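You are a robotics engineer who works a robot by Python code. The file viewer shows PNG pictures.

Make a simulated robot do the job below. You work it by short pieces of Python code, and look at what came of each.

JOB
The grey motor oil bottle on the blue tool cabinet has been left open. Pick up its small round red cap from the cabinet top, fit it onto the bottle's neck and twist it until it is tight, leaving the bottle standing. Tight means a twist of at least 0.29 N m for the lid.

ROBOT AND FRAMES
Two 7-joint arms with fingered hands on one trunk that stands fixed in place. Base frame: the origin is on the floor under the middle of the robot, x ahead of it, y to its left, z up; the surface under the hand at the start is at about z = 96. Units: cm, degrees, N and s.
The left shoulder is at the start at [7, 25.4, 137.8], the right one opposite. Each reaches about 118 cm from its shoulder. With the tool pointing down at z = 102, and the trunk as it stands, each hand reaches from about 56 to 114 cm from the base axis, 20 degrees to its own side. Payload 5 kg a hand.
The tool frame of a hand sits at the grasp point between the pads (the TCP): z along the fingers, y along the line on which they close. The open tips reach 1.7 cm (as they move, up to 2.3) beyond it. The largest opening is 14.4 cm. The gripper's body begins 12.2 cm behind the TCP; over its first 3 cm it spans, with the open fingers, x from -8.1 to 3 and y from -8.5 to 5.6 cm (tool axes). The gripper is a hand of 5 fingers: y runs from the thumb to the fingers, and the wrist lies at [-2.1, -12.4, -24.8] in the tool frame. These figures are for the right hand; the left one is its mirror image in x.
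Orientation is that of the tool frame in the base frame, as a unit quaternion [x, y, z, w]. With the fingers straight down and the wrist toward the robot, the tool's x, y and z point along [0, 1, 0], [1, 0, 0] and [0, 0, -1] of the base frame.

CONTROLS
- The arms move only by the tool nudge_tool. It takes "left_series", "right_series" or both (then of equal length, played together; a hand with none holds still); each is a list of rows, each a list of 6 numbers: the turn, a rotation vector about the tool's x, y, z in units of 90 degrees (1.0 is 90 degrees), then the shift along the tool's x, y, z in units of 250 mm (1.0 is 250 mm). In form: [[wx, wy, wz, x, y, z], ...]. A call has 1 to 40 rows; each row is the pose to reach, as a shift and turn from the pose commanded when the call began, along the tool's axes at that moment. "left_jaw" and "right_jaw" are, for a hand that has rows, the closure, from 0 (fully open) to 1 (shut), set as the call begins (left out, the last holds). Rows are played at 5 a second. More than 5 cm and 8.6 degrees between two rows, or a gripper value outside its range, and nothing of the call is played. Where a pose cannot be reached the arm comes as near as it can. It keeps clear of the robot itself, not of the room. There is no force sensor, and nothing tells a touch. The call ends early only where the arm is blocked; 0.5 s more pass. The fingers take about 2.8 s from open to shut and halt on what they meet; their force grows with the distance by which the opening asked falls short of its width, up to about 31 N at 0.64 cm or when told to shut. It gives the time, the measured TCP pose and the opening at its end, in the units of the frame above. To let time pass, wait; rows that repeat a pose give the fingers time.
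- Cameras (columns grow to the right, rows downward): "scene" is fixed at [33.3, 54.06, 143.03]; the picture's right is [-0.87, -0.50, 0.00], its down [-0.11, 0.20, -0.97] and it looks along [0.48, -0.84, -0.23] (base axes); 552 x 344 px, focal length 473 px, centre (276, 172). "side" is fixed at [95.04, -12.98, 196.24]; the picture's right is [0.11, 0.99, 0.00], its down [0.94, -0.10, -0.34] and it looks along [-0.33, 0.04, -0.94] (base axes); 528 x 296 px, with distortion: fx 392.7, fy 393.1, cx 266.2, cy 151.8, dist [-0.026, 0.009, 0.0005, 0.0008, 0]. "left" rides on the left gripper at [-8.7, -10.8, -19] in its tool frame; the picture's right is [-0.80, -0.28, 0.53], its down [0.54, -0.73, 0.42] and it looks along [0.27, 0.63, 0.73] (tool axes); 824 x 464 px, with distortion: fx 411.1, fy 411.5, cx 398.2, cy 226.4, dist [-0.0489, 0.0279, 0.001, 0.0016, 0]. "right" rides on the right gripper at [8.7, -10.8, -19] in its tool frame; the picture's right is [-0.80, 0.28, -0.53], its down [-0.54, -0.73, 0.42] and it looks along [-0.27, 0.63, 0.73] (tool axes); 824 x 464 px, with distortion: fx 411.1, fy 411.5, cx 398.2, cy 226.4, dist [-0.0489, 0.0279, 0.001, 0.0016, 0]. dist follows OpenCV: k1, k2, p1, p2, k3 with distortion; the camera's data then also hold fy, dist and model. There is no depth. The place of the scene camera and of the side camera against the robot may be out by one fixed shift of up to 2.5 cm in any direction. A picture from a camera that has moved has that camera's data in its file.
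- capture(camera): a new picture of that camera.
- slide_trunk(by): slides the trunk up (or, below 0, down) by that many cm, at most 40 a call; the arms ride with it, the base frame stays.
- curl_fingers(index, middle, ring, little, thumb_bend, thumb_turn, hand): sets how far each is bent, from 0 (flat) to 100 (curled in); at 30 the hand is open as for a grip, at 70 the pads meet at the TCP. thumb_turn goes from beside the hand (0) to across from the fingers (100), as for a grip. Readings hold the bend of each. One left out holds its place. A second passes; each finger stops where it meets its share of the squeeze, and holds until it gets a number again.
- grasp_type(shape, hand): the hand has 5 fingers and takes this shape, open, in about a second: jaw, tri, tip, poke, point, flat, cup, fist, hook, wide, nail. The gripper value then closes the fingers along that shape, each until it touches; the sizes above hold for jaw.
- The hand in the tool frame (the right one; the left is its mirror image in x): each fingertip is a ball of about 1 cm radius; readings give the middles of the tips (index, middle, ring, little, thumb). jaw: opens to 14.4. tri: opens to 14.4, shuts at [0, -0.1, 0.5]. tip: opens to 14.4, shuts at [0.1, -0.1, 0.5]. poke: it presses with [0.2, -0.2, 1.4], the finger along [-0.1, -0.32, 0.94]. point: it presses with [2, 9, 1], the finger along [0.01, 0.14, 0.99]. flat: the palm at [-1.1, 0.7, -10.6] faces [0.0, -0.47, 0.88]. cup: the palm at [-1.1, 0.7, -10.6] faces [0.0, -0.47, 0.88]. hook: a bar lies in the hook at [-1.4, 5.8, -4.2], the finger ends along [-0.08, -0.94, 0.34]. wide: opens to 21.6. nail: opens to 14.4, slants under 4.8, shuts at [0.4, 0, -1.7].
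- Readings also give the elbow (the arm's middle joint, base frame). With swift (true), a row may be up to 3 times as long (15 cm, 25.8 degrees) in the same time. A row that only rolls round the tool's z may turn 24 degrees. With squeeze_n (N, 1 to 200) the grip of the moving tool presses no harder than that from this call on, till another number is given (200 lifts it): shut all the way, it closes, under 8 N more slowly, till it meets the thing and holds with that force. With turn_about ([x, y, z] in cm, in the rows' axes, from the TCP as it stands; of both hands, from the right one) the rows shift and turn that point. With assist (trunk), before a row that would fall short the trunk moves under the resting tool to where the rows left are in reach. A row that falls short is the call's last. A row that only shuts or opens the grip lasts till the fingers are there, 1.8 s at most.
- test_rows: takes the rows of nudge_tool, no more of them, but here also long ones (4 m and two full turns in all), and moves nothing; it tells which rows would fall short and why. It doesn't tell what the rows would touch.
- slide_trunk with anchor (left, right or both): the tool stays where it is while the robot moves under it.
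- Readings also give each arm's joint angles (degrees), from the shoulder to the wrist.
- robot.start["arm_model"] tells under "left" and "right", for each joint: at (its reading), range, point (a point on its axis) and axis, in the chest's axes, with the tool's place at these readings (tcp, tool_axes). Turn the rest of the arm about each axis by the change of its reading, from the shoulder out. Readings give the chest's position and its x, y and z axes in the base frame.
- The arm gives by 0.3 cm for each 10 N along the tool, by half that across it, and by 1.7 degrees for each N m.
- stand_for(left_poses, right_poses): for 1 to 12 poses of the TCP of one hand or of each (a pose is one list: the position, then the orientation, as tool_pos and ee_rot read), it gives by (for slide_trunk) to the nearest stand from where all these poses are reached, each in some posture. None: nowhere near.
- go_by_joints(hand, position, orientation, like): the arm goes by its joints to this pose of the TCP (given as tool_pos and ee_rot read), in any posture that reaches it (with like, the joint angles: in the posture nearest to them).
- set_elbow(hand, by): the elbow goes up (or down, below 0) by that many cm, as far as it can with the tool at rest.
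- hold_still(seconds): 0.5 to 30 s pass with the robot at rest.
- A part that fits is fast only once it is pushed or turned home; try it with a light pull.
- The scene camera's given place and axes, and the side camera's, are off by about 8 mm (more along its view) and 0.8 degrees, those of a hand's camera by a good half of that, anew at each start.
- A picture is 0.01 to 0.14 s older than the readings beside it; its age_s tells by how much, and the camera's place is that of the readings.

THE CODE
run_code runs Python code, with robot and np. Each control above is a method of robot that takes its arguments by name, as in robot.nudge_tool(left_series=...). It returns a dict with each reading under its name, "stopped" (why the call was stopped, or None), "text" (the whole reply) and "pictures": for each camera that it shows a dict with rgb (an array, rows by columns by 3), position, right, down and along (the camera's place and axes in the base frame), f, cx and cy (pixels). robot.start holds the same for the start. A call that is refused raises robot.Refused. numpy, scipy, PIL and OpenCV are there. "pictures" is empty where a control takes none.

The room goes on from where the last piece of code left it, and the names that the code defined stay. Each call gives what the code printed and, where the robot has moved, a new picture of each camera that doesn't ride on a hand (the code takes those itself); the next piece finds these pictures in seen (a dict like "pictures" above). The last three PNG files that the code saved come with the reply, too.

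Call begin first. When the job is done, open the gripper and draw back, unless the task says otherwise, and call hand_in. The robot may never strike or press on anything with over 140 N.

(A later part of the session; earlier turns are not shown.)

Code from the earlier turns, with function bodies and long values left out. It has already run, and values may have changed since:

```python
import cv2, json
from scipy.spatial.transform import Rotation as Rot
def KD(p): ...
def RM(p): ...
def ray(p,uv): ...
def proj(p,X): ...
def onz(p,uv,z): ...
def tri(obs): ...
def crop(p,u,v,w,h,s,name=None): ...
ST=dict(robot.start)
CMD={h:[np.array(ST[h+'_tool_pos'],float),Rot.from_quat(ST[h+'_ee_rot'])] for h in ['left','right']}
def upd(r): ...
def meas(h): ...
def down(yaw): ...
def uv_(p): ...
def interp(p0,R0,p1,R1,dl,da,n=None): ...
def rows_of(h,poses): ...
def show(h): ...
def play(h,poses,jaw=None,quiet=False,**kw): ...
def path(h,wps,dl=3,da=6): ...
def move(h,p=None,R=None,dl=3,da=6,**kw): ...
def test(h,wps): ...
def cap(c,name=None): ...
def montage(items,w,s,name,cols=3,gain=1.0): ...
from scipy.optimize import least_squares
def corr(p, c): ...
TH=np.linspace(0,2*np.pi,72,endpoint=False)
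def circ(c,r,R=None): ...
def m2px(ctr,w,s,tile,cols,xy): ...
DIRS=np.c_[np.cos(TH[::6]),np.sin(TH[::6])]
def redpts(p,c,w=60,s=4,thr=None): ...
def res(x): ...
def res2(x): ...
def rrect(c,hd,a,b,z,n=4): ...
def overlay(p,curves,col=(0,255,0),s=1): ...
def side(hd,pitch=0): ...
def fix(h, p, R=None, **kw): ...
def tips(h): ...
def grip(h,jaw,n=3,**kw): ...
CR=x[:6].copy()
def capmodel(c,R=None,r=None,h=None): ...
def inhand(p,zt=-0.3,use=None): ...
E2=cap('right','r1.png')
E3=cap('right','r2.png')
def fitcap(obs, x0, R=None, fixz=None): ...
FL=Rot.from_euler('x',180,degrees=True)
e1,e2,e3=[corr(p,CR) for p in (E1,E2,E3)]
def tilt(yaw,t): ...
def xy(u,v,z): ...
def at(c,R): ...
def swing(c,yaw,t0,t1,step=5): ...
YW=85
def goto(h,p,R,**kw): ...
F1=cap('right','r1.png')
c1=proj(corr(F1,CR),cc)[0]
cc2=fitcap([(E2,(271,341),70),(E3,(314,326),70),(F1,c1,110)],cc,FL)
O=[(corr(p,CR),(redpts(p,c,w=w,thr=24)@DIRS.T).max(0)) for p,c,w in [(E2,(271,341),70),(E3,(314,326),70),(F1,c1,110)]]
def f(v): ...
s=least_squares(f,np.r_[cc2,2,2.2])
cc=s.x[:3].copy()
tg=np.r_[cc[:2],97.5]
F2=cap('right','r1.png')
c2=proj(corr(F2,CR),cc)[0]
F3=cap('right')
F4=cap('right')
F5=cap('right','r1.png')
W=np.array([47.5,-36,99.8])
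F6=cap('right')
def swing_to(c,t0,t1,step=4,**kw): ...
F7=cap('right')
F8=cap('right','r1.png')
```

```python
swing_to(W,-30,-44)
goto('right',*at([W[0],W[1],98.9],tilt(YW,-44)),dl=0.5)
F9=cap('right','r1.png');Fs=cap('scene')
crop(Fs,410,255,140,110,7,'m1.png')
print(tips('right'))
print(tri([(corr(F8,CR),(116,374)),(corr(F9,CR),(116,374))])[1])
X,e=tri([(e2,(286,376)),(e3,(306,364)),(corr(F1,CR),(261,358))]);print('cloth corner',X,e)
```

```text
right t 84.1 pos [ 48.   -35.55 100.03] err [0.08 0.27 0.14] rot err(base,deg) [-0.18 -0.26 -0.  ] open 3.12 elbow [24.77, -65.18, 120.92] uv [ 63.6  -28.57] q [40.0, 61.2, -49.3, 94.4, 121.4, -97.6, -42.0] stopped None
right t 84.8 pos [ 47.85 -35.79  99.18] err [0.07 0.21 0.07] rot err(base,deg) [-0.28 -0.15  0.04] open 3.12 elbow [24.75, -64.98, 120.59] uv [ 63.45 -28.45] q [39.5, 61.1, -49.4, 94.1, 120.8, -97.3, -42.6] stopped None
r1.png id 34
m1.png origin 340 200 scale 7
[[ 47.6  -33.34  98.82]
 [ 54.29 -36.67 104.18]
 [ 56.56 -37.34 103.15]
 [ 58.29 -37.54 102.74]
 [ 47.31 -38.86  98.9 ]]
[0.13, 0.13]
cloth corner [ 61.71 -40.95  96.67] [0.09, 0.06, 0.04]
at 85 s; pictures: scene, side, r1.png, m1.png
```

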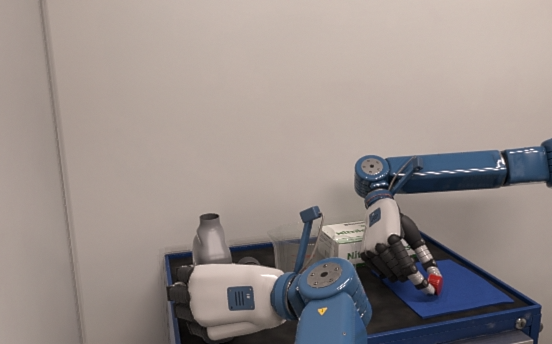

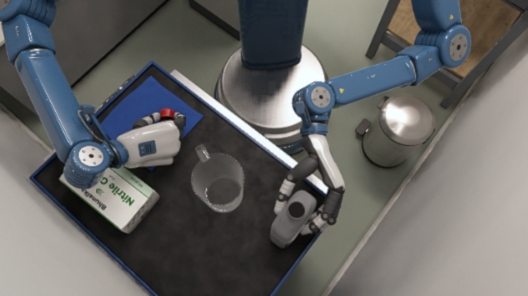

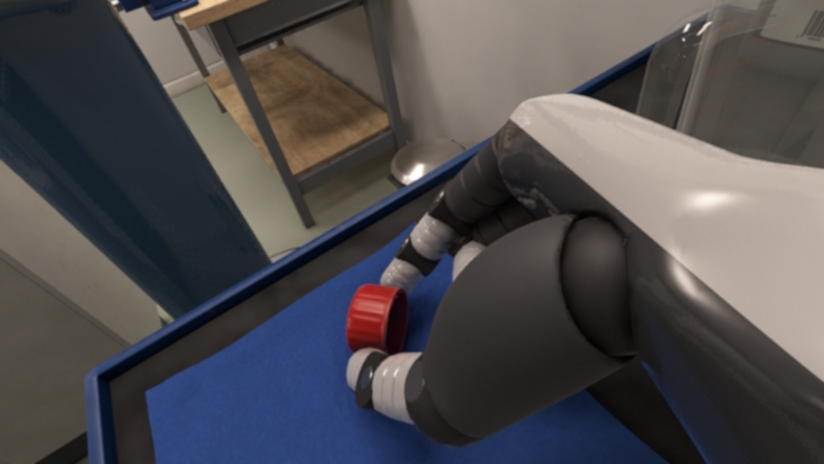

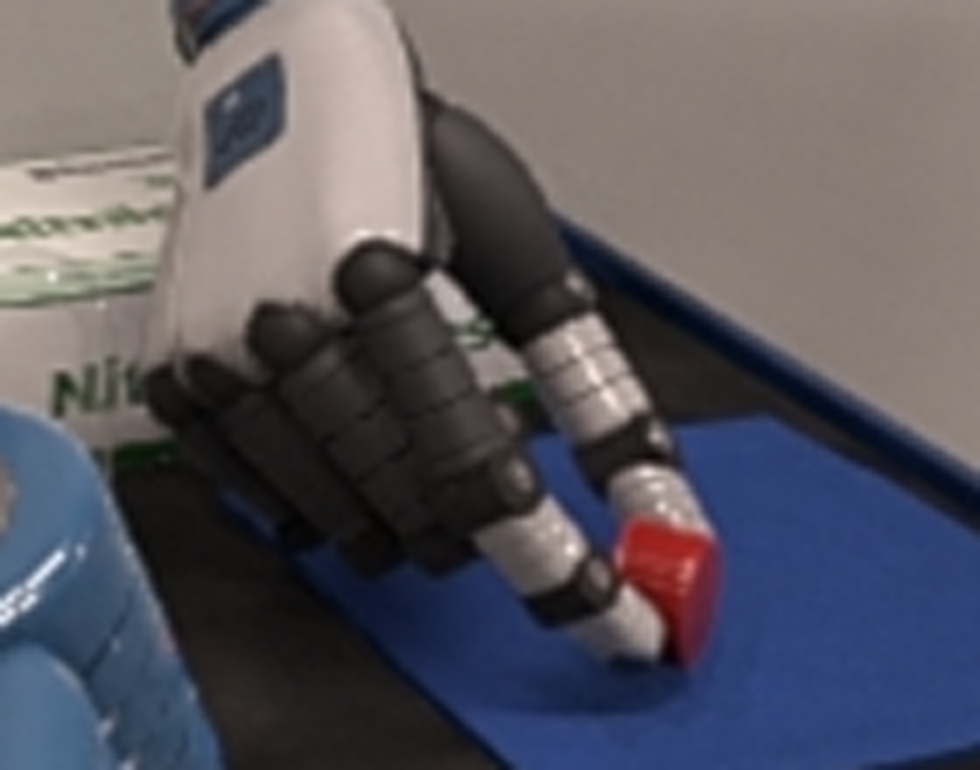

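```python
move('right',CMD['right'][0]+[0,0,-0.45],dl=0.2)
G1=cap('right')
grip('right',0.62,n=5)
G2=cap('right','r1.png');Fs=cap('scene')
crop(Fs,425,275,80,60,10,'m2.png')
montage([(F9,(385,325)),(G1,(385,325)),(G2,(385,325))],180,2.5,'m1.png',cols=3,gain=1.5);
```

```text
right t 85.8 pos [ 48.04 -35.73  98.77] err [0.26 0.27 0.11] rot err(base,deg) [-0.28 -0.26  0.04] open 3.12 elbow [24.58, -64.83, 120.74] uv [ 63.22 -28.46] q [39.3, 60.8, -49.5, 93.7, 120.5, -97.3, -43.1] stopped None
right t 88.2 pos [ 48.04 -35.74  98.77] err [0.26 0.26 0.11] rot err(base,deg) [-0.28 -0.26  0.04] open 5.23 elbow [24.58, -64.83, 120.74] uv [ 63.22 -28.46] q [39.3, 60.8, -49.5, 93.7, 120.5, -97.3, -43.1] stopped None
  tips [[-0.04, 3.83, 0.67], [-1.13, -0.55, -6.66], [-3.61, -1.04, -7.89], [-5.21, -1.21, -8.8], [0.02, -3.85, 0.49]] bend [53.0, 93.0, 95.0, 96.0, 55.0, 100.0]
r1.png id 37
m2.png origin 385 245 scale 10
at 88 s; pictures: scene, side, r1.png, m2.png, m1.png
```

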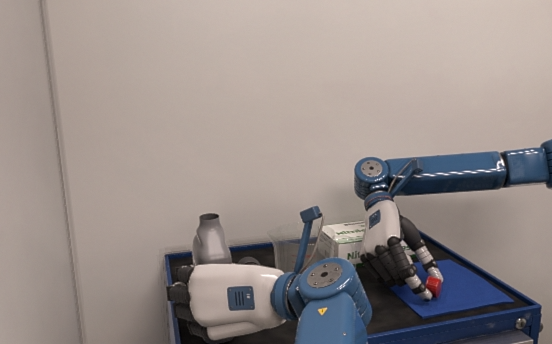

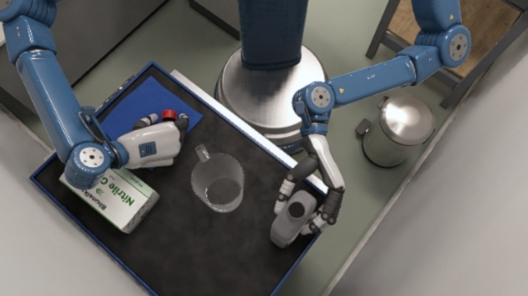

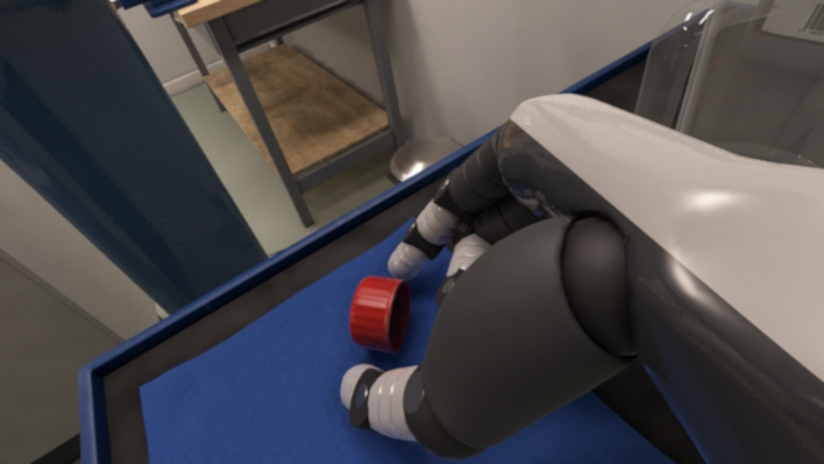

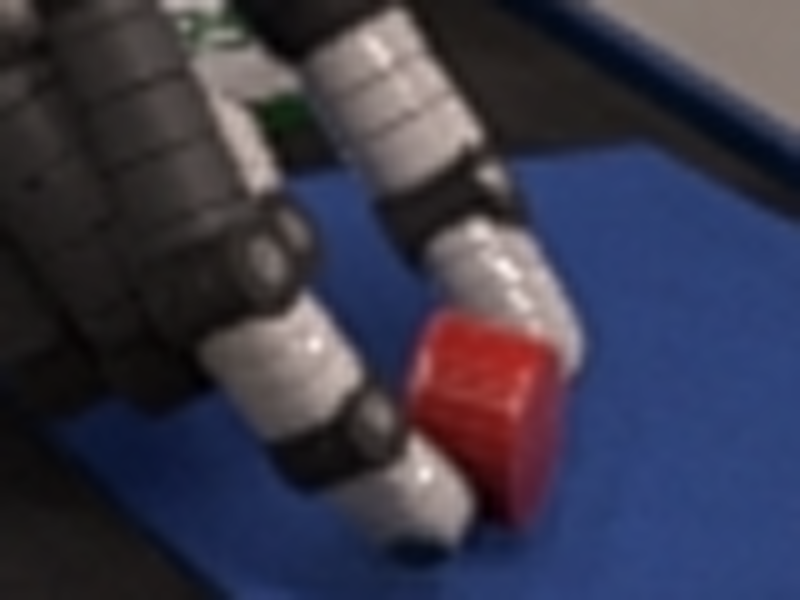

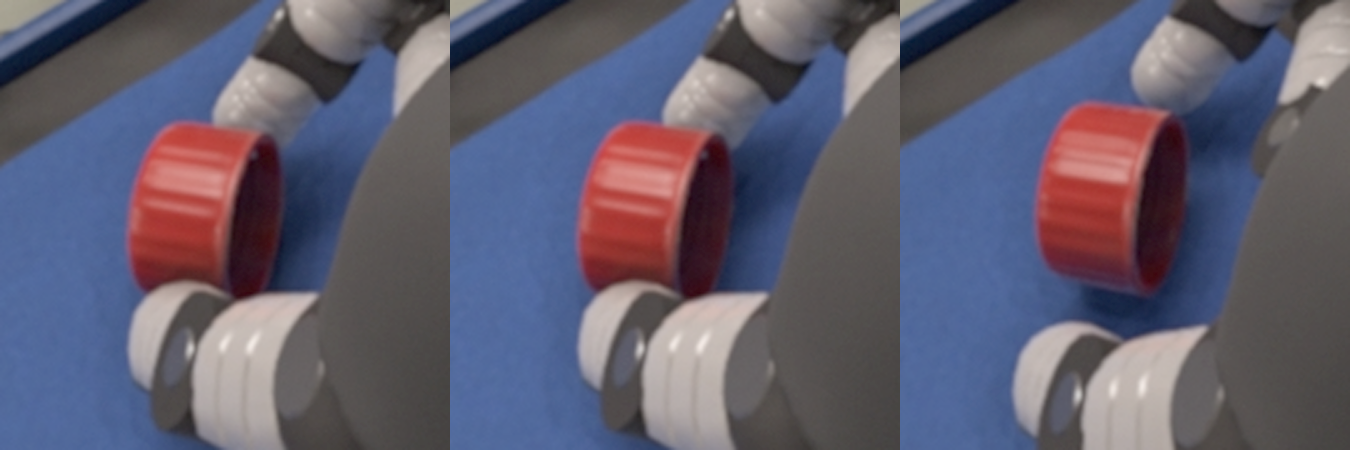

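```python
Rside=tilt(YW,-44)*tilt(YW,46).inv()*FL
cs_=fitcap([(G2,(380,314),110)],[47.3,-35.7,98.4],Rside)
cs_=fitcap([(G2,(380,314),110)],[47.3,-35.7,98.4],Rside,fixz=98.4)
PIN=np.array([0,0,0.55])
Wc=np.r_[cs_[:2],98.45]
grip('right',0.58,n=2)
swing_to(Wc,-44,0)
G3=cap('right')
swing_to(Wc,0,46)
G4=cap('right','r1.png')
cs_=fitcap([(p,proj(corr(p,CR),Wc)[0],110) for p in (G2,G3,G4)],Wc,Rside)
print(tips('right'))
montage([(G2,(385,325)),(G3,(385,325)),(G4,(385,325))],180,2.5,'m1.png',cols=3,gain=1.5);
```

```text
cap centre [ 46.29 -34.14  96.57] rms 1.7712537392284147
cap centre [ 46.87 -35.12  98.4 ] rms 3.5207819279315182
right t 89.4 pos [ 48.04 -35.74  98.77] err [0.26 0.26 0.11] rot err(base,deg) [-0.28 -0.26  0.04] open 5.91 elbow [24.58, -64.83, 120.74] uv [ 63.22 -28.46] q [39.3, 60.8, -49.5, 93.7, 120.5, -97.3, -43.1] stopped None
  tips [[0.02, 4.02, 0.46], [-1.13, -0.55, -6.66], [-3.61, -1.04, -7.89], [-5.21, -1.21, -8.8], [-0.1, -4.05, 0.51]] bend [53.0, 93.0, 95.0, 96.0, 54.0, 100.0]
right t 92.1 pos [ 46.8  -35.2   98.88] err [ 0.19  0.18 -0.01] rot err(base,deg) [-0.13 -0.34 -0.27] open 5.91 elbow [12.35, -71.55, 132.98] uv [ 59.33 -41.86] q [24.6, 84.0, -41.8, 124.9, 106.2, -55.4, -57.8] stopped None
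right t 95.2 pos [ 46.42 -35.1   98.93] err [0.14 0.16 0.09] rot err(base,deg) [-0.05 -0.09  0.12] open 5.91 elbow [2.14, -71.95, 140.49] uv [ 52.39 -49.36] q [59.9, 100.4, -102.2, 142.0, 4.5, -8.6, -2.7] stopped None
r1.png id 40
cap centre [ 47.24 -35.47  98.55] rms 3.899341643382878
[[ 47.08 -31.12  98.59]
 [ 42.37 -35.3  104.36]
 [ 43.16 -35.86 107.  ]
 [ 43.6  -36.07 108.79]
 [ 46.51 -39.17  98.65]]
at 95 s; pictures: scene, side, r1.png, m1.png
```

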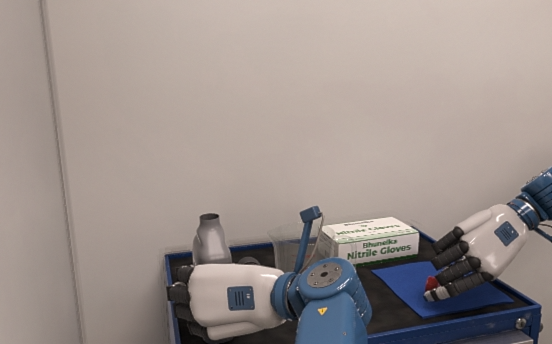

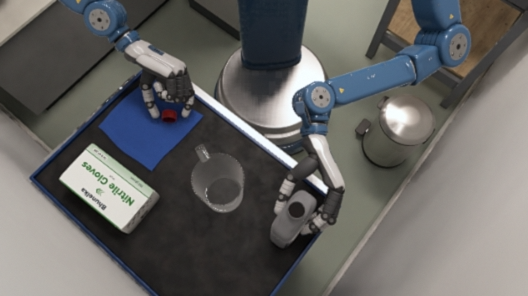

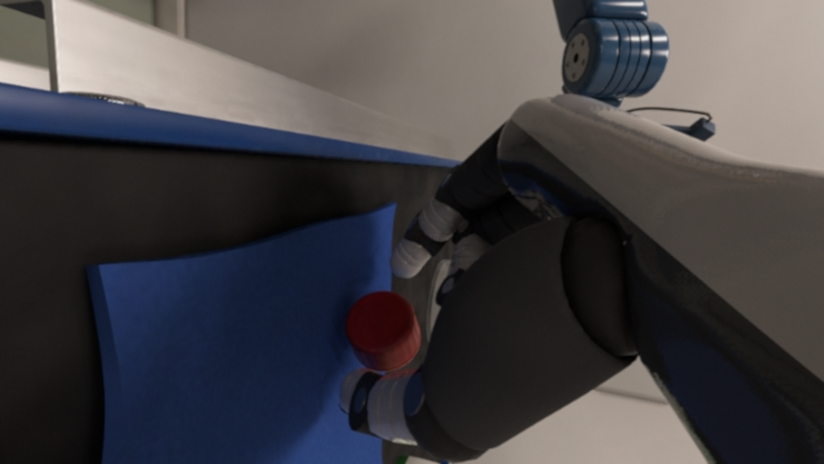

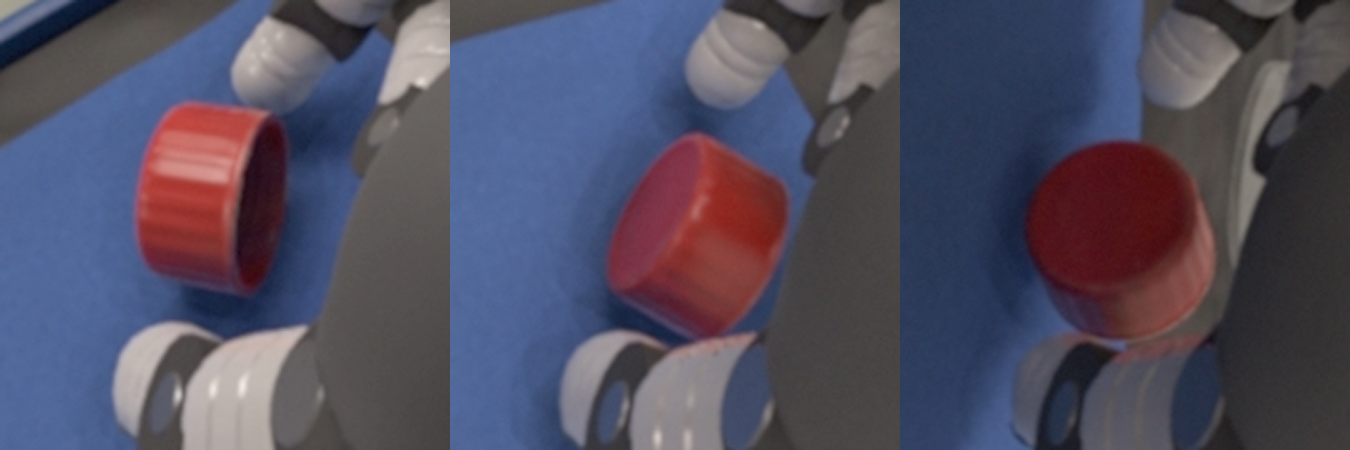

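```python
def redpts2(p,c,w=110,s=4,thr=0.47):
    u0=int(max(0,c[0]-w//2));v0=int(max(0,c[1]-w//2))
    t=cv2.resize(cv2.GaussianBlur(p['rgb'][v0:v0+w,u0:u0+w].astype(np.float32),(0,0),0.6),None,fx=s,fy=s,interpolation=cv2.INTER_CUBIC)
    m=(t[...,0]/(t.sum(2)+6)>thr).astype(np.uint8)
    m=cv2.morphologyEx(m,cv2.MORPH_OPEN,cv2.getStructuringElement(cv2.MORPH_ELLIPSE,(25,25)))
    cs,_=cv2.findContours(m,cv2.RETR_EXTERNAL,cv2.CHAIN_APPROX_NONE)
    cn=max(cs,key=cv2.contourArea)[:,0,:].astype(float)
    return (cn+.5)/s-.5+[u0,v0]
vs=[G2,G3,G4]
O=[(corr(p,CR),(redpts2(p,(383,325),thr=.42)@DIRS.T).max(0)) for p in vs]
def mod(v): return v[:3]+(Rot.from_euler('z',v[3],degrees=True)*Rside).apply(capmodel([0,0,1.15],r=2.0,h=2.3))
s=least_squares(lambda v:np.concatenate([(proj(q,mod(v))@DIRS.T).max(0)-b for q,b in O]),np.r_[cs_,0],loss='soft_l1');print(s.x,s.fun)
X=mod(s.x)
montage([({'rgb':overlay(q,[X[72:144],X[144:]],s=3)},(385*3,325*3)) for q,b in O],420,1,'m1.png',cols=3,gain=1.5);
cs_=s.x[:3].copy()
```

```text
[ 47.3  -35.45  98.51   0.95] [ 2.73  2.    2.25  1.9   3.    1.86  0.57  0.66  0.76  1.06  2.58  3.19  3.43  2.39  1.04  0.84  2.2   1.27  0.89  0.66  1.12  1.01  0.81  3.01  0.8   0.84
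 -5.01 -4.12  4.28  1.68  0.93  0.16  0.68  1.51  0.63  0.81]
at 95 s; pictures: m1.png
```

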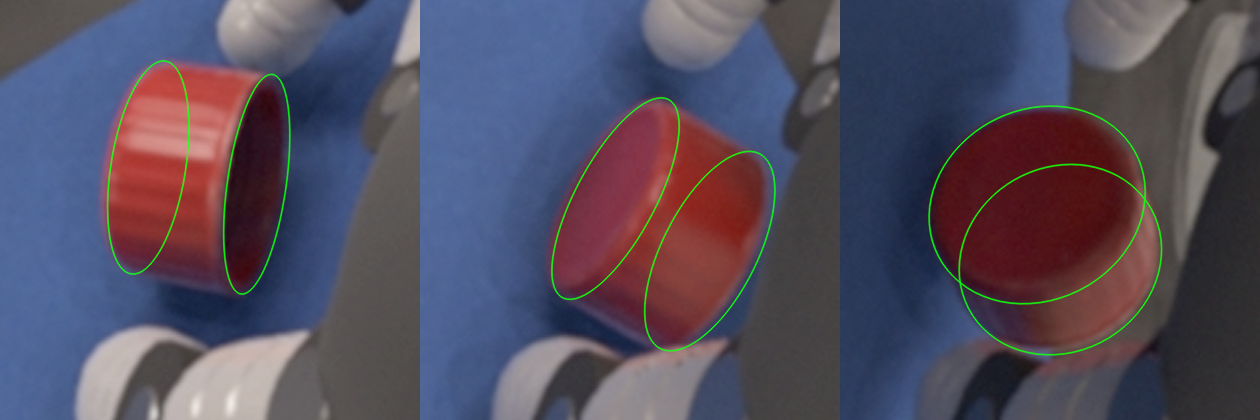

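```python
PIN=np.array([0,-0.1,0.5])
Wc=np.array([47.15,-35.44,98.5])
goto('right',*at(Wc,tilt(YW,46)),dl=0.3)
print(tips('right')[[0,4]].mean(0))
grip('right',1.0,n=8,squeeze_n=5)
H1=cap('right')
move('right',CMD['right'][0]+[0,0,1.2],dl=0.4)
H2=cap('right','r1.png')
montage([(G4,(385,325)),(H1,(385,325)),(H2,(385,325))],180,2.5,'m1.png',cols=3,gain=1.5);
```

```text
right t 95.8 pos [ 46.74 -35.23  98.84] err [0.08 0.24 0.08] rot err(base,deg) [-0.05 -0.09  0.12] open 5.91 elbow [2.62, -71.86, 140.34] uv [ 52.67 -48.96] q [59.2, 100.0, -101.2, 141.4, 5.2, -8.3, -3.1] stopped None
[ 47.11 -35.28  98.53]
right t 98.8 pos [ 46.72 -35.25  98.85] err [0.06 0.22 0.09] rot err(base,deg) [-0.16 -0.09  0.08] open 3.92 elbow [2.65, -72.06, 140.18] uv [ 52.83 -49.08] q [59.3, 100.1, -101.3, 141.5, 5.2, -8.4, -3.1] stopped None
  tips [[0.03, 2.75, 0.52], [-1.3, -0.45, -8.11], [-3.55, -0.76, -9.13], [-5.14, -0.81, -9.79], [-0.04, -2.77, 0.38]] bend [60.0, 100.0, 100.0, 100.0, 60.0, 100.0]
right t 100.0 pos [ 46.86 -35.2  100.07] err [0.2  0.27 0.11] rot err(base,deg) [-0.16 -0.09  0.08] open 3.92 elbow [2.0, -72.05, 141.58] uv [ 52.36 -49.53] q [55.0, 101.0, -95.8, 142.4, 9.3, -8.3, -5.7] stopped None
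r1.png id 42
at 100 s; pictures: scene, side, r1.png, m1.png
```

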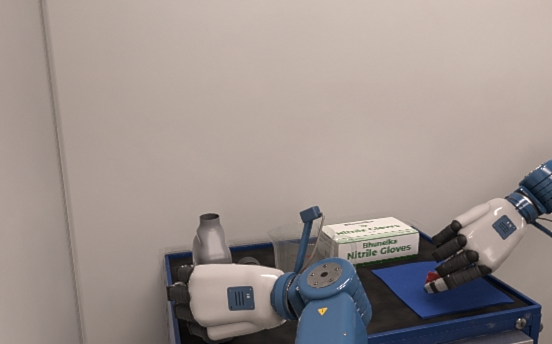

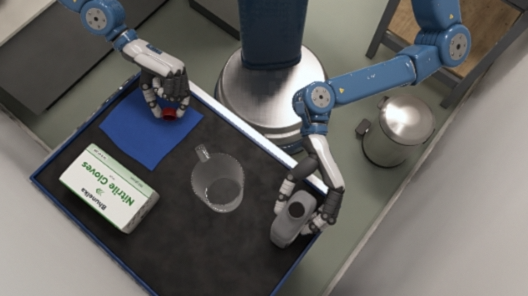

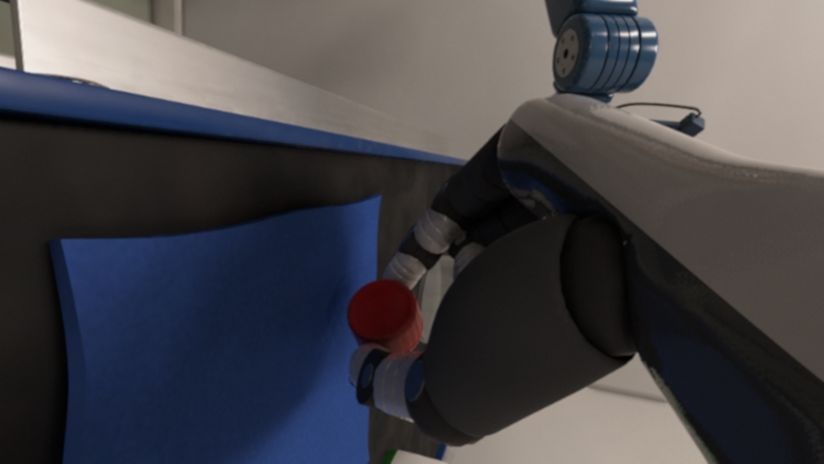

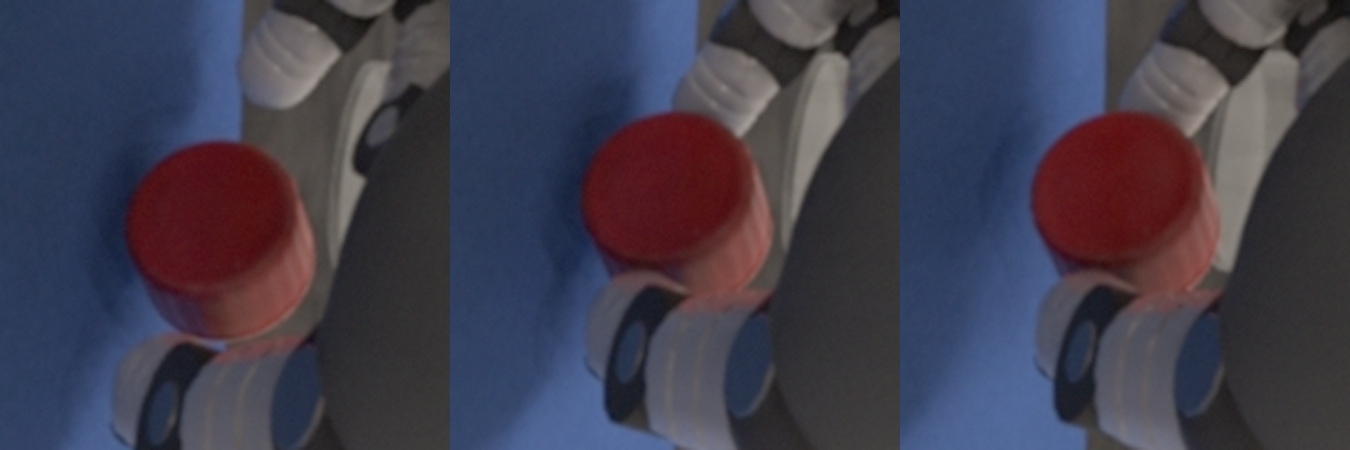

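```python
W2=np.array([47.3,-35.5,99.7])
swing_to(W2,46,0)
H3=cap('right')
swing_to(W2,0,-42)
goto('right',*at([W2[0],W2[1],98.4],tilt(YW,-42)),dl=0.5)
H4=cap('right','r1.png');Fs=cap('scene')
crop(Fs,410,265,120,90,8,'m2.png')
print(tips('right'))
```

```text
right t 103.3 pos [ 47.19 -35.42 100.25] err [0.08 0.25 0.16] rot err(base,deg) [ 0.1  -0.35 -0.04] open 3.88 elbow [11.09, -70.86, 127.51] uv [ 57.95 -42.26] q [2.4, 77.1, -13.2, 124.6, 102.9, -65.0, -55.7] stopped None
right t 105.9 pos [ 47.67 -35.4  100.09] err [0.11 0.28 0.18] rot err(base,deg) [-0.06 -0.23 -0.26] open 3.88 elbow [23.29, -63.15, 115.79] uv [ 61.12 -28.19] q [29.0, 56.2, -31.8, 96.6, 114.4, -103.5, -38.3] stopped None
right t 106.9 pos [ 47.68 -35.46  98.82] err [0.15 0.25 0.23] rot err(base,deg) [-0.21 -0.22 -0.33] open 3.87 elbow [23.02, -62.93, 115.49] uv [ 60.78 -28.22] q [28.3, 55.7, -32.1, 95.9, 113.4, -103.1, -39.4] stopped None
r1.png id 44
m2.png origin 350 220 scale 8
[[ 47.62 -32.57  98.4 ]
 [ 53.98 -36.48 104.01]
 [ 56.3  -37.01 103.27]
 [ 57.92 -37.21 102.7 ]
 [ 47.09 -38.25  98.58]]
at 107 s; pictures: scene, side, r1.png, m2.png
```

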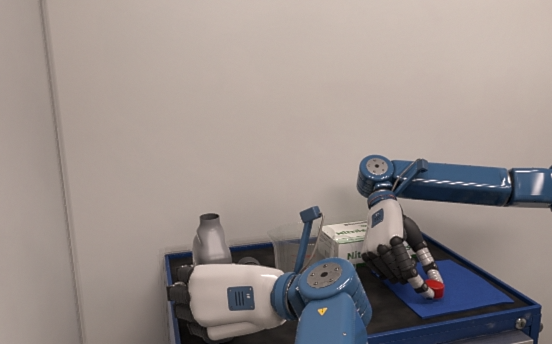

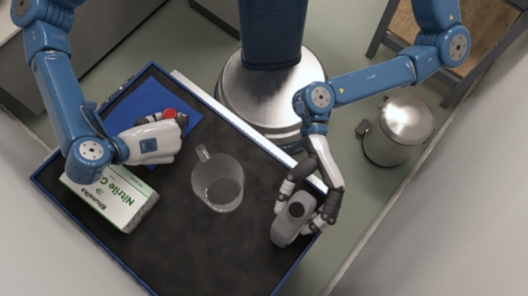

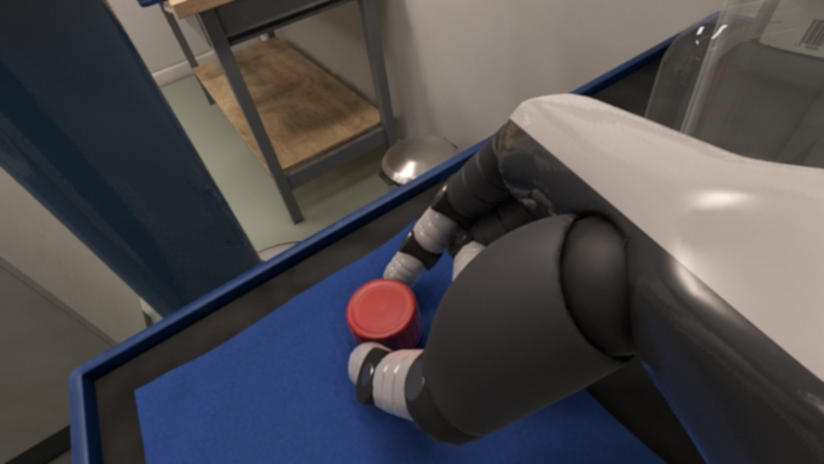

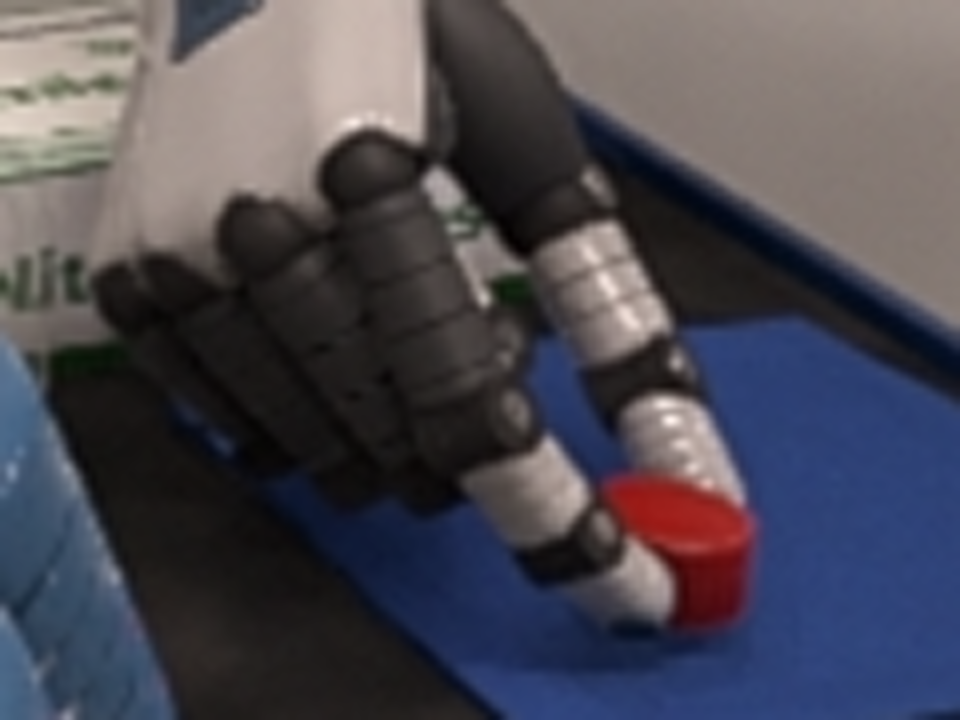

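```python
move('right',CMD['right'][0]+[0,0,-0.55],dl=0.25)
grip('right',0.55,n=5)
I0=cap('right')
move('right',CMD['right'][0]+[0,0,4],dl=1)
goto('right',[47.3,-35.5,105],down(YW),da=4)
I1=cap('right','r1.png')
upd(robot.grasp_type(shape='tri',hand='right'))
goto('right',[47.3,-35.5,103],down(60),da=4,jaw=0.54)
I2=cap('right','r2.png')
```

```text
right t 107.8 pos [ 47.67 -35.49  98.24] err [0.14 0.22 0.2 ] rot err(base,deg) [-0.18 -0.37 -0.22] open 3.87 elbow [22.62, -62.8, 115.15] uv [ 60.4  -28.41] q [28.0, 55.6, -32.2, 95.6, 113.0, -102.9, -40.0] stopped None
right t 110.0 pos [ 47.68 -35.48  98.24] err [0.15 0.23 0.2 ] rot err(base,deg) [-0.18 -0.37 -0.22] open 6.41 elbow [22.62, -62.8, 115.15] uv [ 60.4  -28.41] q [28.0, 55.6, -32.2, 95.6, 113.0, -102.9, -39.9] stopped None
  tips [[0.0, 4.2, 0.53], [-1.32, -0.5, -6.67], [-3.49, -1.02, -7.88], [-5.23, -1.19, -8.79], [0.01, -4.33, 0.4]] bend [52.0, 93.0, 95.0, 96.0, 53.0, 100.0]
right t 111.2 pos [ 47.61 -35.44 102.35] err [0.08 0.27 0.31] rot err(base,deg) [-0.3  -0.62 -0.17] open 6.41 elbow [23.27, -63.21, 116.15] uv [ 61.15 -28.24] q [29.8, 56.7, -30.9, 98.1, 115.5, -104.1, -36.3] stopped None
right t 113.9 pos [ 47.5  -35.55 104.72] err [0.28 0.22 0.03] rot err(base,deg) [-0.23  0.01 -0.16] open 6.41 elbow [11.2, -71.11, 129.05] uv [ 58.2  -42.36] q [5.3, 78.9, -10.8, 125.8, 106.2, -68.0, -52.9] stopped None
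r1.png id 47
right t 116.9 pos [ 47.13 -35.62 103.  ] err [0.06 0.17 0.14] rot err(base,deg) [-0.28 -0.16  0.09] open 6.62 elbow [11.4, -71.38, 146.92] uv [ 58.53 -42.41] q [-7.2, 102.1, -15.7, 132.7, 102.2, -30.7, -30.4] stopped None
r2.png id 48
at 117 s; pictures: scene, side, r1.png, r2.png
```

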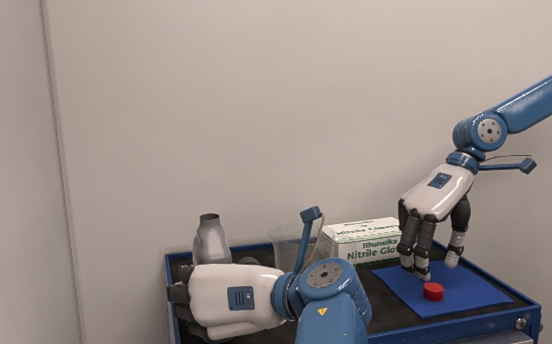

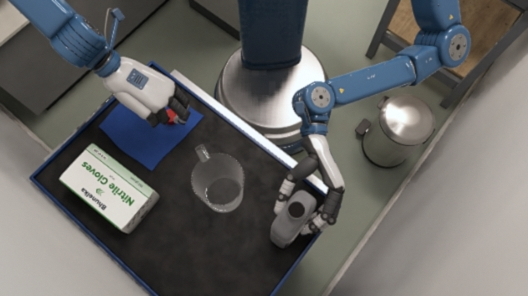

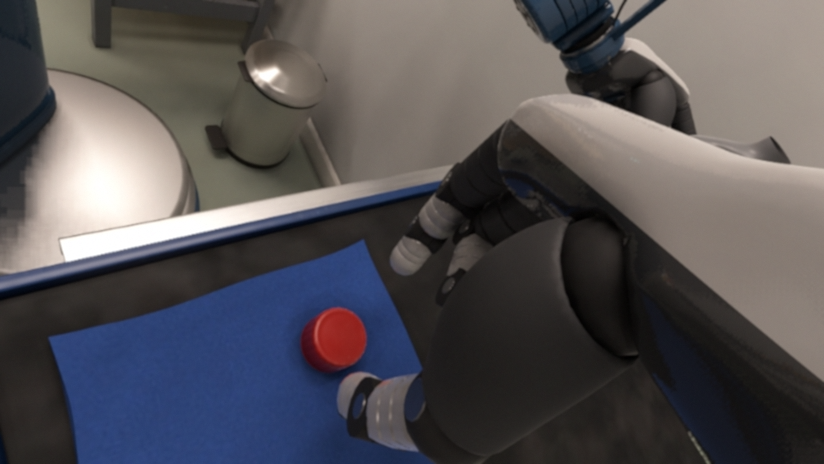

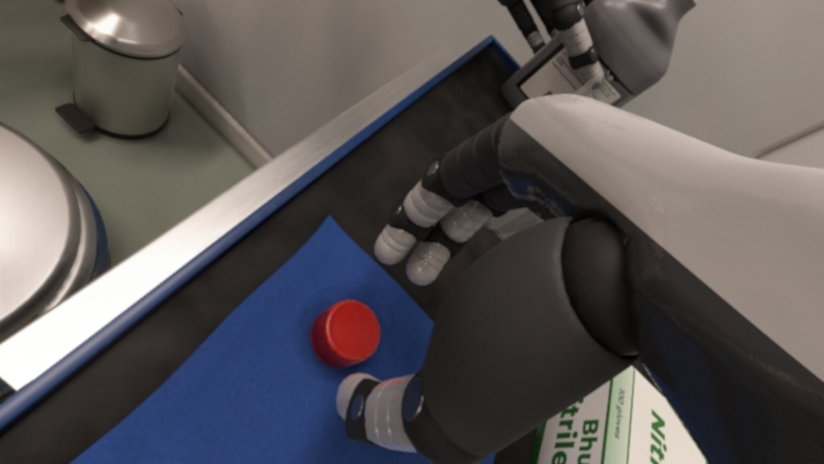

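```python
def redpts3(p,c,w=110,s=4,thr=8):
    u0=int(max(0,c[0]-w//2));v0=int(max(0,c[1]-w//2))
    t=cv2.resize(p['rgb'][v0:v0+w,u0:u0+w].astype(np.float32),None,fx=s,fy=s,interpolation=cv2.INTER_CUBIC)
    m=((t[...,0]-t[...,2]>thr)&(t[...,0]>1.25*t[...,1])).astype(np.uint8)
    m=cv2.morphologyEx(m,cv2.MORPH_OPEN,cv2.getStructuringElement(cv2.MORPH_ELLIPSE,(25,25)))
    cs,_=cv2.findContours(m,cv2.RETR_EXTERNAL,cv2.CHAIN_APPROX_NONE)
    cn=max(cs,key=cv2.contourArea)[:,0,:].astype(float)
    return (cn+.5)/s-.5+[u0,v0]
ci=[proj(corr(p,CR),[47.3,-35.5,97.6])[0] for p in (I0,I1,I2)]
O=[(corr(p,CR),(redpts3(p,c)@DIRS.T).max(0)) for p,c in zip((I0,I1,I2),ci)]
def mod(v): return v[:3]+capmodel([0,0,0],r=v[3],h=v[4])
s=least_squares(lambda v:np.concatenate([(proj(q,mod(v))@DIRS.T).max(0)-b for q,b in O]),[47.3,-35.5,98.7,2,2.2],loss='soft_l1');print(s.x,s.fun)
X=mod(s.x);ct=s.x[:3].copy();CAPD=s.x[3:].copy()
montage([({'rgb':overlay(q,[X[72:144],X[144:]],s=3)},c*3) for (q,b),c in zip(O,ci)],420,1,'m1.png',cols=3,gain=1.5)
upd(robot.grasp_type(shape='tip',hand='right'))
grip('right',0.56,n=3)
test('right',[((47.3,-35.5,98.3),down(60)),((47.3,-35.5,106),down(60)),((66,-36,115),down(60)),((84,-26,123),down(60)),((79.6,-6.3,123),down(90)),((79.6,-6.3,117.3),down(90)),(None,down(30)),(None,down(-30))])
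```

```text
[ 47.29 -35.2   98.56   1.97   2.24] [ 2.75  0.94  0.14  1.06  1.18  1.32  0.97  0.47 -0.12 -0.36 -1.64 -1.08  1.08  0.38 -0.83 -0.73 -1.36 -1.45 -0.94 -0.47 -0.26  1.02  1.22  1.   -0.39 -0.33
 -0.55  0.11 -0.14 -0.24  0.07 -0.   -0.43  0.06 -0.47 -0.54]
right t 120.3 pos [ 47.19 -35.58 102.95] err [0.12 0.21 0.09] rot err(base,deg) [-0.28 -0.16 -0.13] open 6.29 elbow [11.33, -71.17, 146.95] uv [ 58.34 -42.31] q [-7.1, 102.1, -15.8, 132.8, 102.1, -30.4, -30.0] stopped None
  tips [[0.02, 4.25, 0.51], [-1.21, -0.43, -6.71], [-3.46, -1.06, -7.82], [-5.21, -1.26, -8.65], [-0.03, -4.29, 0.4]] bend [52.0, 93.0, 95.0, 96.0, 53.0, 100.0]
16 rows: every row is in reach
right fingertips at the last pose, as now bent (base frame): [[83.3, -8.3, 117.0], [78.5, -7.0, 124.2], [77.0, -8.7, 125.3], [76.0, -10.0, 126.2], [75.9, -4.0, 117.1]]
at 120 s; pictures: scene, side, m1.png
```

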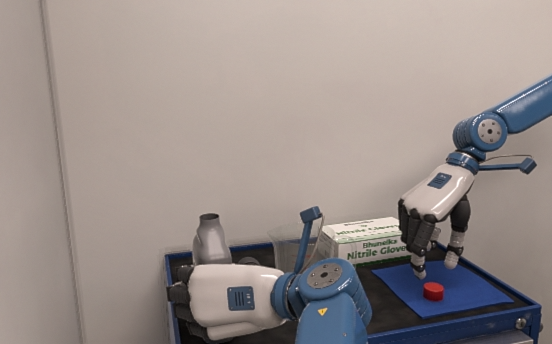

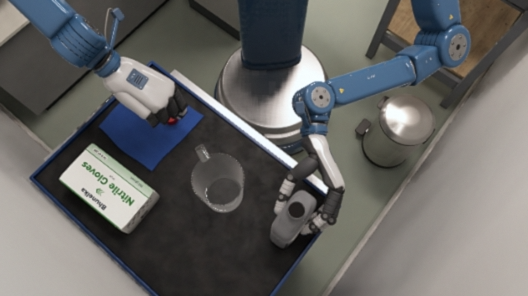

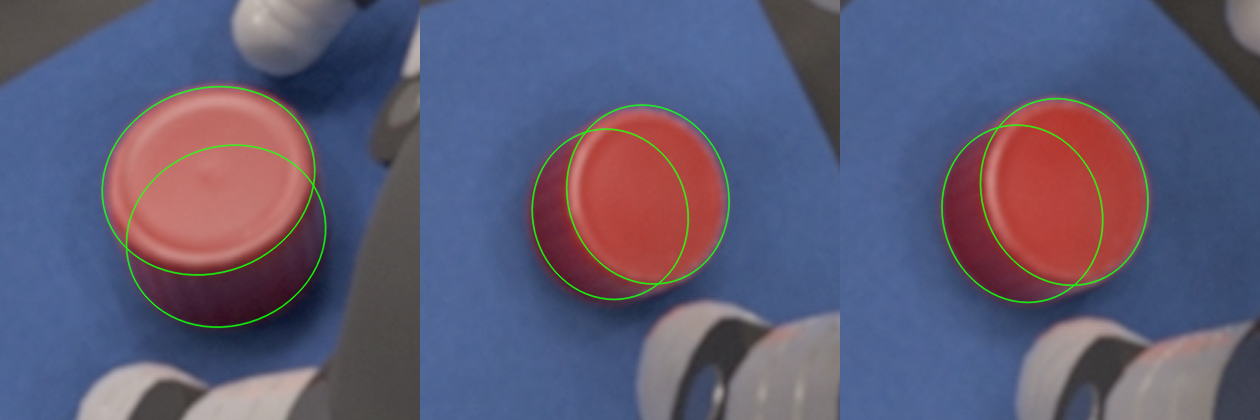

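```python
PIN=np.array([0,-0.08,0.47])
tg=ct-[0,0,0.95]
goto('right',*at(tg+[0,0,1],down(60)),dl=1)
goto('right',*at(tg,down(60)),dl=0.5)
J1=cap('right','r1.png')
def cap_in_tool(p,r=1.97,h=2.24,ztop=None,vmax=None,win=110):
    # cap level, top at height ztop (base): its centre in the tool frame
    D=np.c_[np.cos(TH[::3]),np.sin(TH[::3])]
    pts=redpts3(p,(385,320),w=win)
    if vmax: D=D[D[:,1]<0.3];pts=pts[pts[:,1]<vmax]
    b=(pts@D.T).max(0);tp,tR=p['tool'];q=corr(p,CR)
    s=least_squares(lambda v:(proj(q,capmodel([v[0],v[1],ztop],r=r,h=h))@D.T).max(0)-b,tp[:2],loss='soft_l1')
    c=np.r_[s.x,ztop];return c,tR.inv().apply(c-tp),np.sqrt(np.mean(s.fun**2))
print(cap_in_tool(J1,ztop=ct[2]));print(tips('right')[[0,4]],tips('right')[[0,4]].mean(0))
```

```text
right t 122.3 pos [ 47.28 -35.36  99.12] err [ 0.07 -0.02  0.13] rot err(base,deg) [-0.28 -0.16 -0.13] open 6.29 elbow [11.39, -72.08, 141.06] uv [ 59.02 -42.91] q [-13.6, 95.4, -10.8, 131.5, 93.7, -33.4, -26.8] stopped None
right t 123.4 pos [ 47.4  -35.03  97.89] err [ 0.14  0.09 -0.05] rot err(base,deg) [-0.14 -0.08 -0.13] open 6.29 elbow [10.05, -72.36, 136.0] uv [ 58.27 -44.06] q [-14.9, 89.0, -7.7, 130.9, 89.6, -39.0, -25.9] stopped None
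r1.png id 49
(array([ 47.36, -35.15,  98.56]), array([-0.03, -0.12, -0.67]), np.float64(0.7481945113770175))
[[ 49.52 -31.35  97.37]
 [ 45.27 -38.76  97.5 ]] [ 47.39 -35.05  97.44]
at 123 s; pictures: scene, side, r1.png
```

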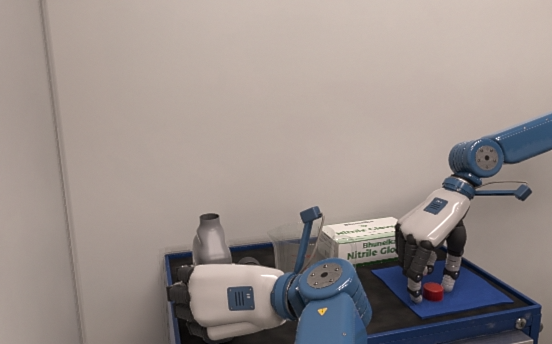

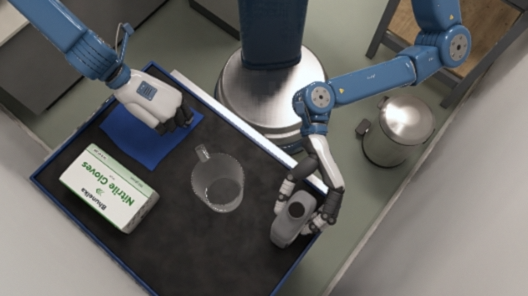

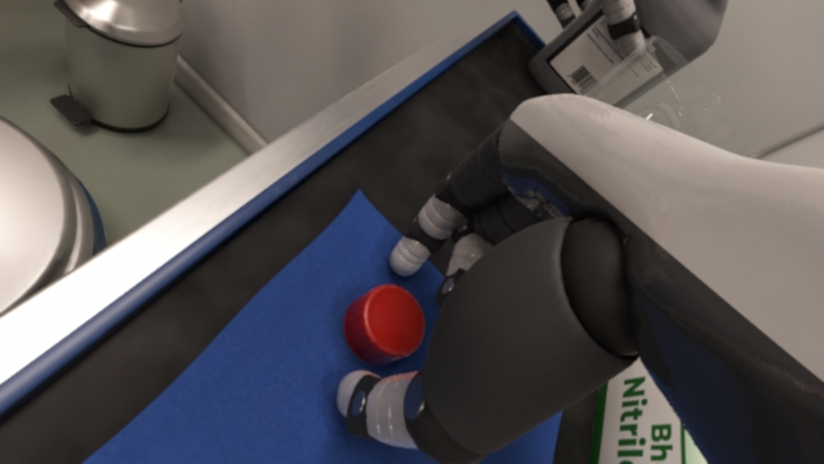

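```python
move('right',CMD['right'][0]+[0,0,0.2])
grip('right',1.0,n=8,squeeze_n=5)
J2=cap('right')
ci_=cap_in_tool(J2,ztop=ct[2],vmax=343);print(ci_)
move('right',CMD['right'][0]+[0,0,2],dl=0.5)
J3=cap('right')
upd(robot.hold_still(seconds=2))
move('right',CMD['right'][0]+[0,0,4],dl=0.8)
J4=cap('right','r1.png')
montage([(J2,(385,325)),(J3,(385,325)),(J4,(385,325))],150,3,'m1.png',cols=3,gain=1.5);
```

```text
right t 123.9 pos [ 47.39 -35.07  98.22] err [0.13 0.05 0.08] rot err(base,deg) [-0.28 -0.16 -0.13] open 6.29 elbow [10.25, -72.18, 136.89] uv [ 58.29 -43.79] q [-15.1, 90.0, -7.8, 131.0, 90.0, -38.2, -25.9] stopped None
right t 126.0 pos [ 47.41 -35.04  98.22] err [0.15 0.08 0.08] rot err(base,deg) [-0.14 -0.08 -0.16] open 3.5 elbow [10.25, -72.18, 136.89] uv [ 58.29 -43.79] q [-15.1, 90.0, -7.8, 131.0, 90.0, -38.1, -25.9] stopped None
  tips [[0.04, 2.97, 0.54], [-1.17, -0.56, -7.61], [-3.48, -0.96, -8.5], [-5.05, -1.04, -9.42], [0.0, -2.77, 0.37]] bend [59.0, 97.0, 98.0, 99.0, 61.0, 100.0]
(array([ 47.64, -34.73,  98.56]), array([-0.04,  0.38, -0.34]), np.float64(0.5337787908627138))
right t 127.3 pos [ 47.37 -35.17 100.28] err [ 0.11 -0.05  0.14] rot err(base,deg) [-0.14 -0.08 -0.16] open 3.5 elbow [11.1, -71.69, 142.05] uv [ 58.54 -42.84] q [-12.5, 96.7, -11.0, 132.1, 95.0, -33.2, -26.5] stopped None
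right t 131.2 pos [ 47.22 -35.01 104.14] err [-0.04  0.11 -0.  ] rot err(base,deg) [-0.11  0.03 -0.16] open 3.5 elbow [11.18, -71.0, 147.09] uv [ 58.11 -42.3 ] q [-5.7, 102.0, -14.9, 133.7, 101.9, -32.1, -28.0] stopped None
r1.png id 52
at 131 s; pictures: scene, side, r1.png, m1.png
```

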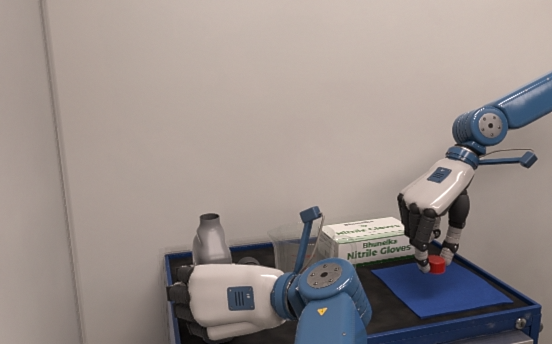

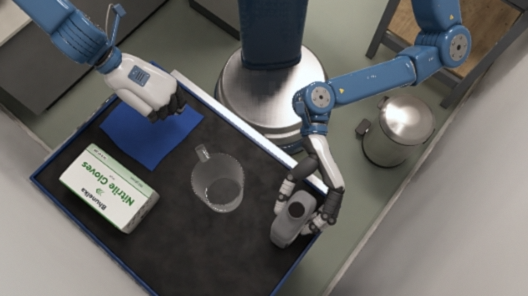

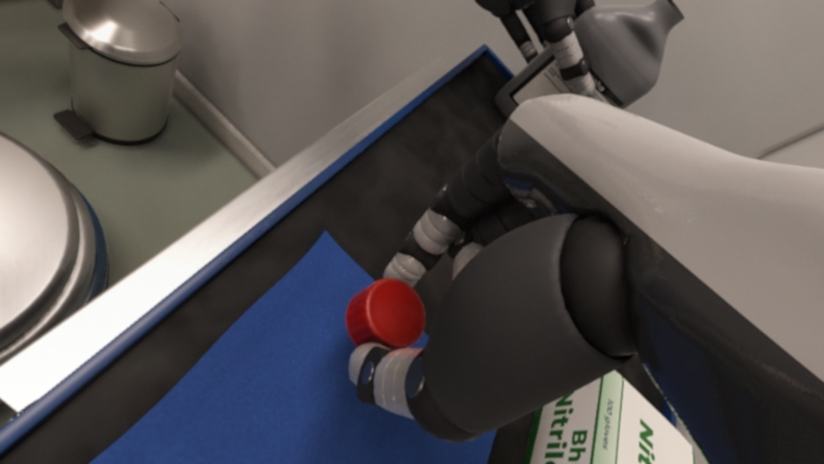

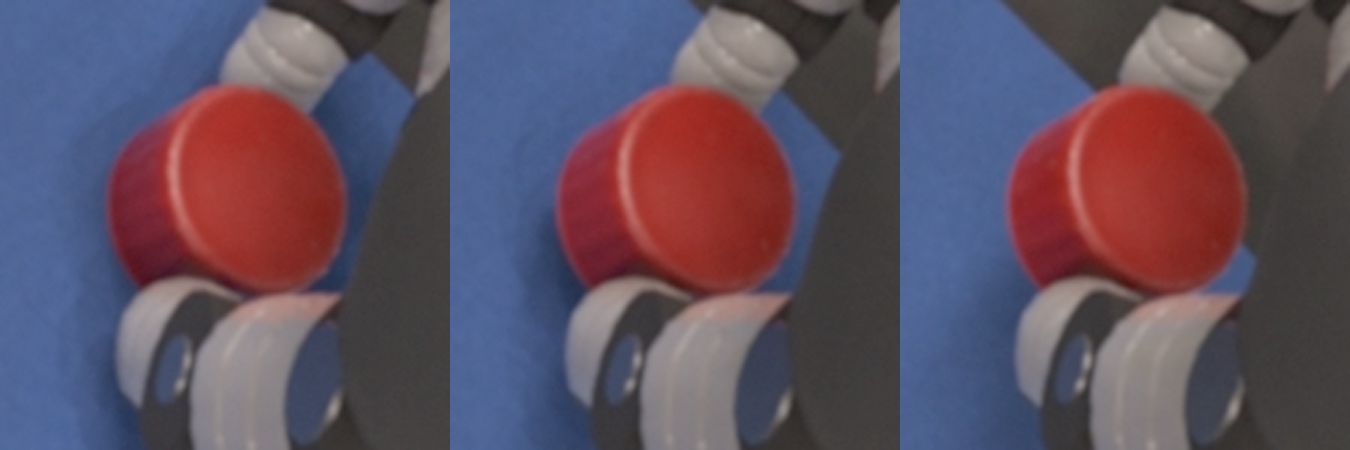

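```python
KS=[]
for wp,yw in [((60,-36,110),60),((70,-34,115),60),((84,-24,121),65),((82,-14,122),75)]:
    goto('right',wp,down(yw),dl=1.2,da=3)
    KS.append(cap('right'))
    if ST['right_opening']<2.5: print('LOST');break
montage([(k,(385,325)) for k in KS],150,2.4,'m1.png',cols=4,gain=1.5)
K1=cap('right','r1.png');K1l=cap('left','l1.png');print(ST['left_opening']);show('left')
```

```text
right t 134.0 pos [ 59.95 -35.82 110.23] err [-0.09  0.29  0.23] rot err(base,deg) [ 0.11 -0.03 -0.02] open 3.5 elbow [20.15, -68.57, 150.62] uv [ 62.73 -34.24] q [-36.8, 110.8, 22.7, 117.5, 121.6, -36.0, -38.6] stopped None
right t 136.3 pos [ 70.19 -34.02 115.08] err [0.1  0.27 0.31] rot err(base,deg) [ 0.11 -0.03 -0.02] open 3.5 elbow [28.29, -64.19, 153.6] uv [ 65.39 -25.39] q [-47.6, 121.5, 35.7, 103.2, 133.8, -39.5, -44.4] stopped None
right t 139.9 pos [ 83.87 -23.95 120.94] err [-0.03  0.32  0.25] rot err(base,deg) [ 0.11 -0.02 -0.18] open 3.5 elbow [40.96, -53.53, 155.25] uv [66.81 -8.89] q [-60.1, 140.4, 49.7, 79.2, 145.4, -48.3, -50.7] stopped None
right t 142.1 pos [ 82.04 -14.17 122.15] err [0.01 0.15 0.4 ] rot err(base,deg) [-0.06 -0.45 -0.17] open 3.51 elbow [43.59, -49.13, 155.6] uv [65.56 -3.92] q [-62.4, 145.9, 55.6, 80.3, 144.4, -50.2, -52.0] stopped None
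r1.png id 57
l1.png id 58
4.52
left t 142.1 pos [ 79.6   -6.14 106.72] err [-0.04  0.13  0.42] rot err(base,deg) [-0.05 -0.14  0.07] open 4.52 elbow [36.24, 40.5, 104.57] uv [-3.01 54.26] q [38.8, 22.8, -64.6, 109.6, -24.0, -70.6, 148.7] stopped None
at 142 s; pictures: scene, side, m1.png, r1.png, l1.png
```

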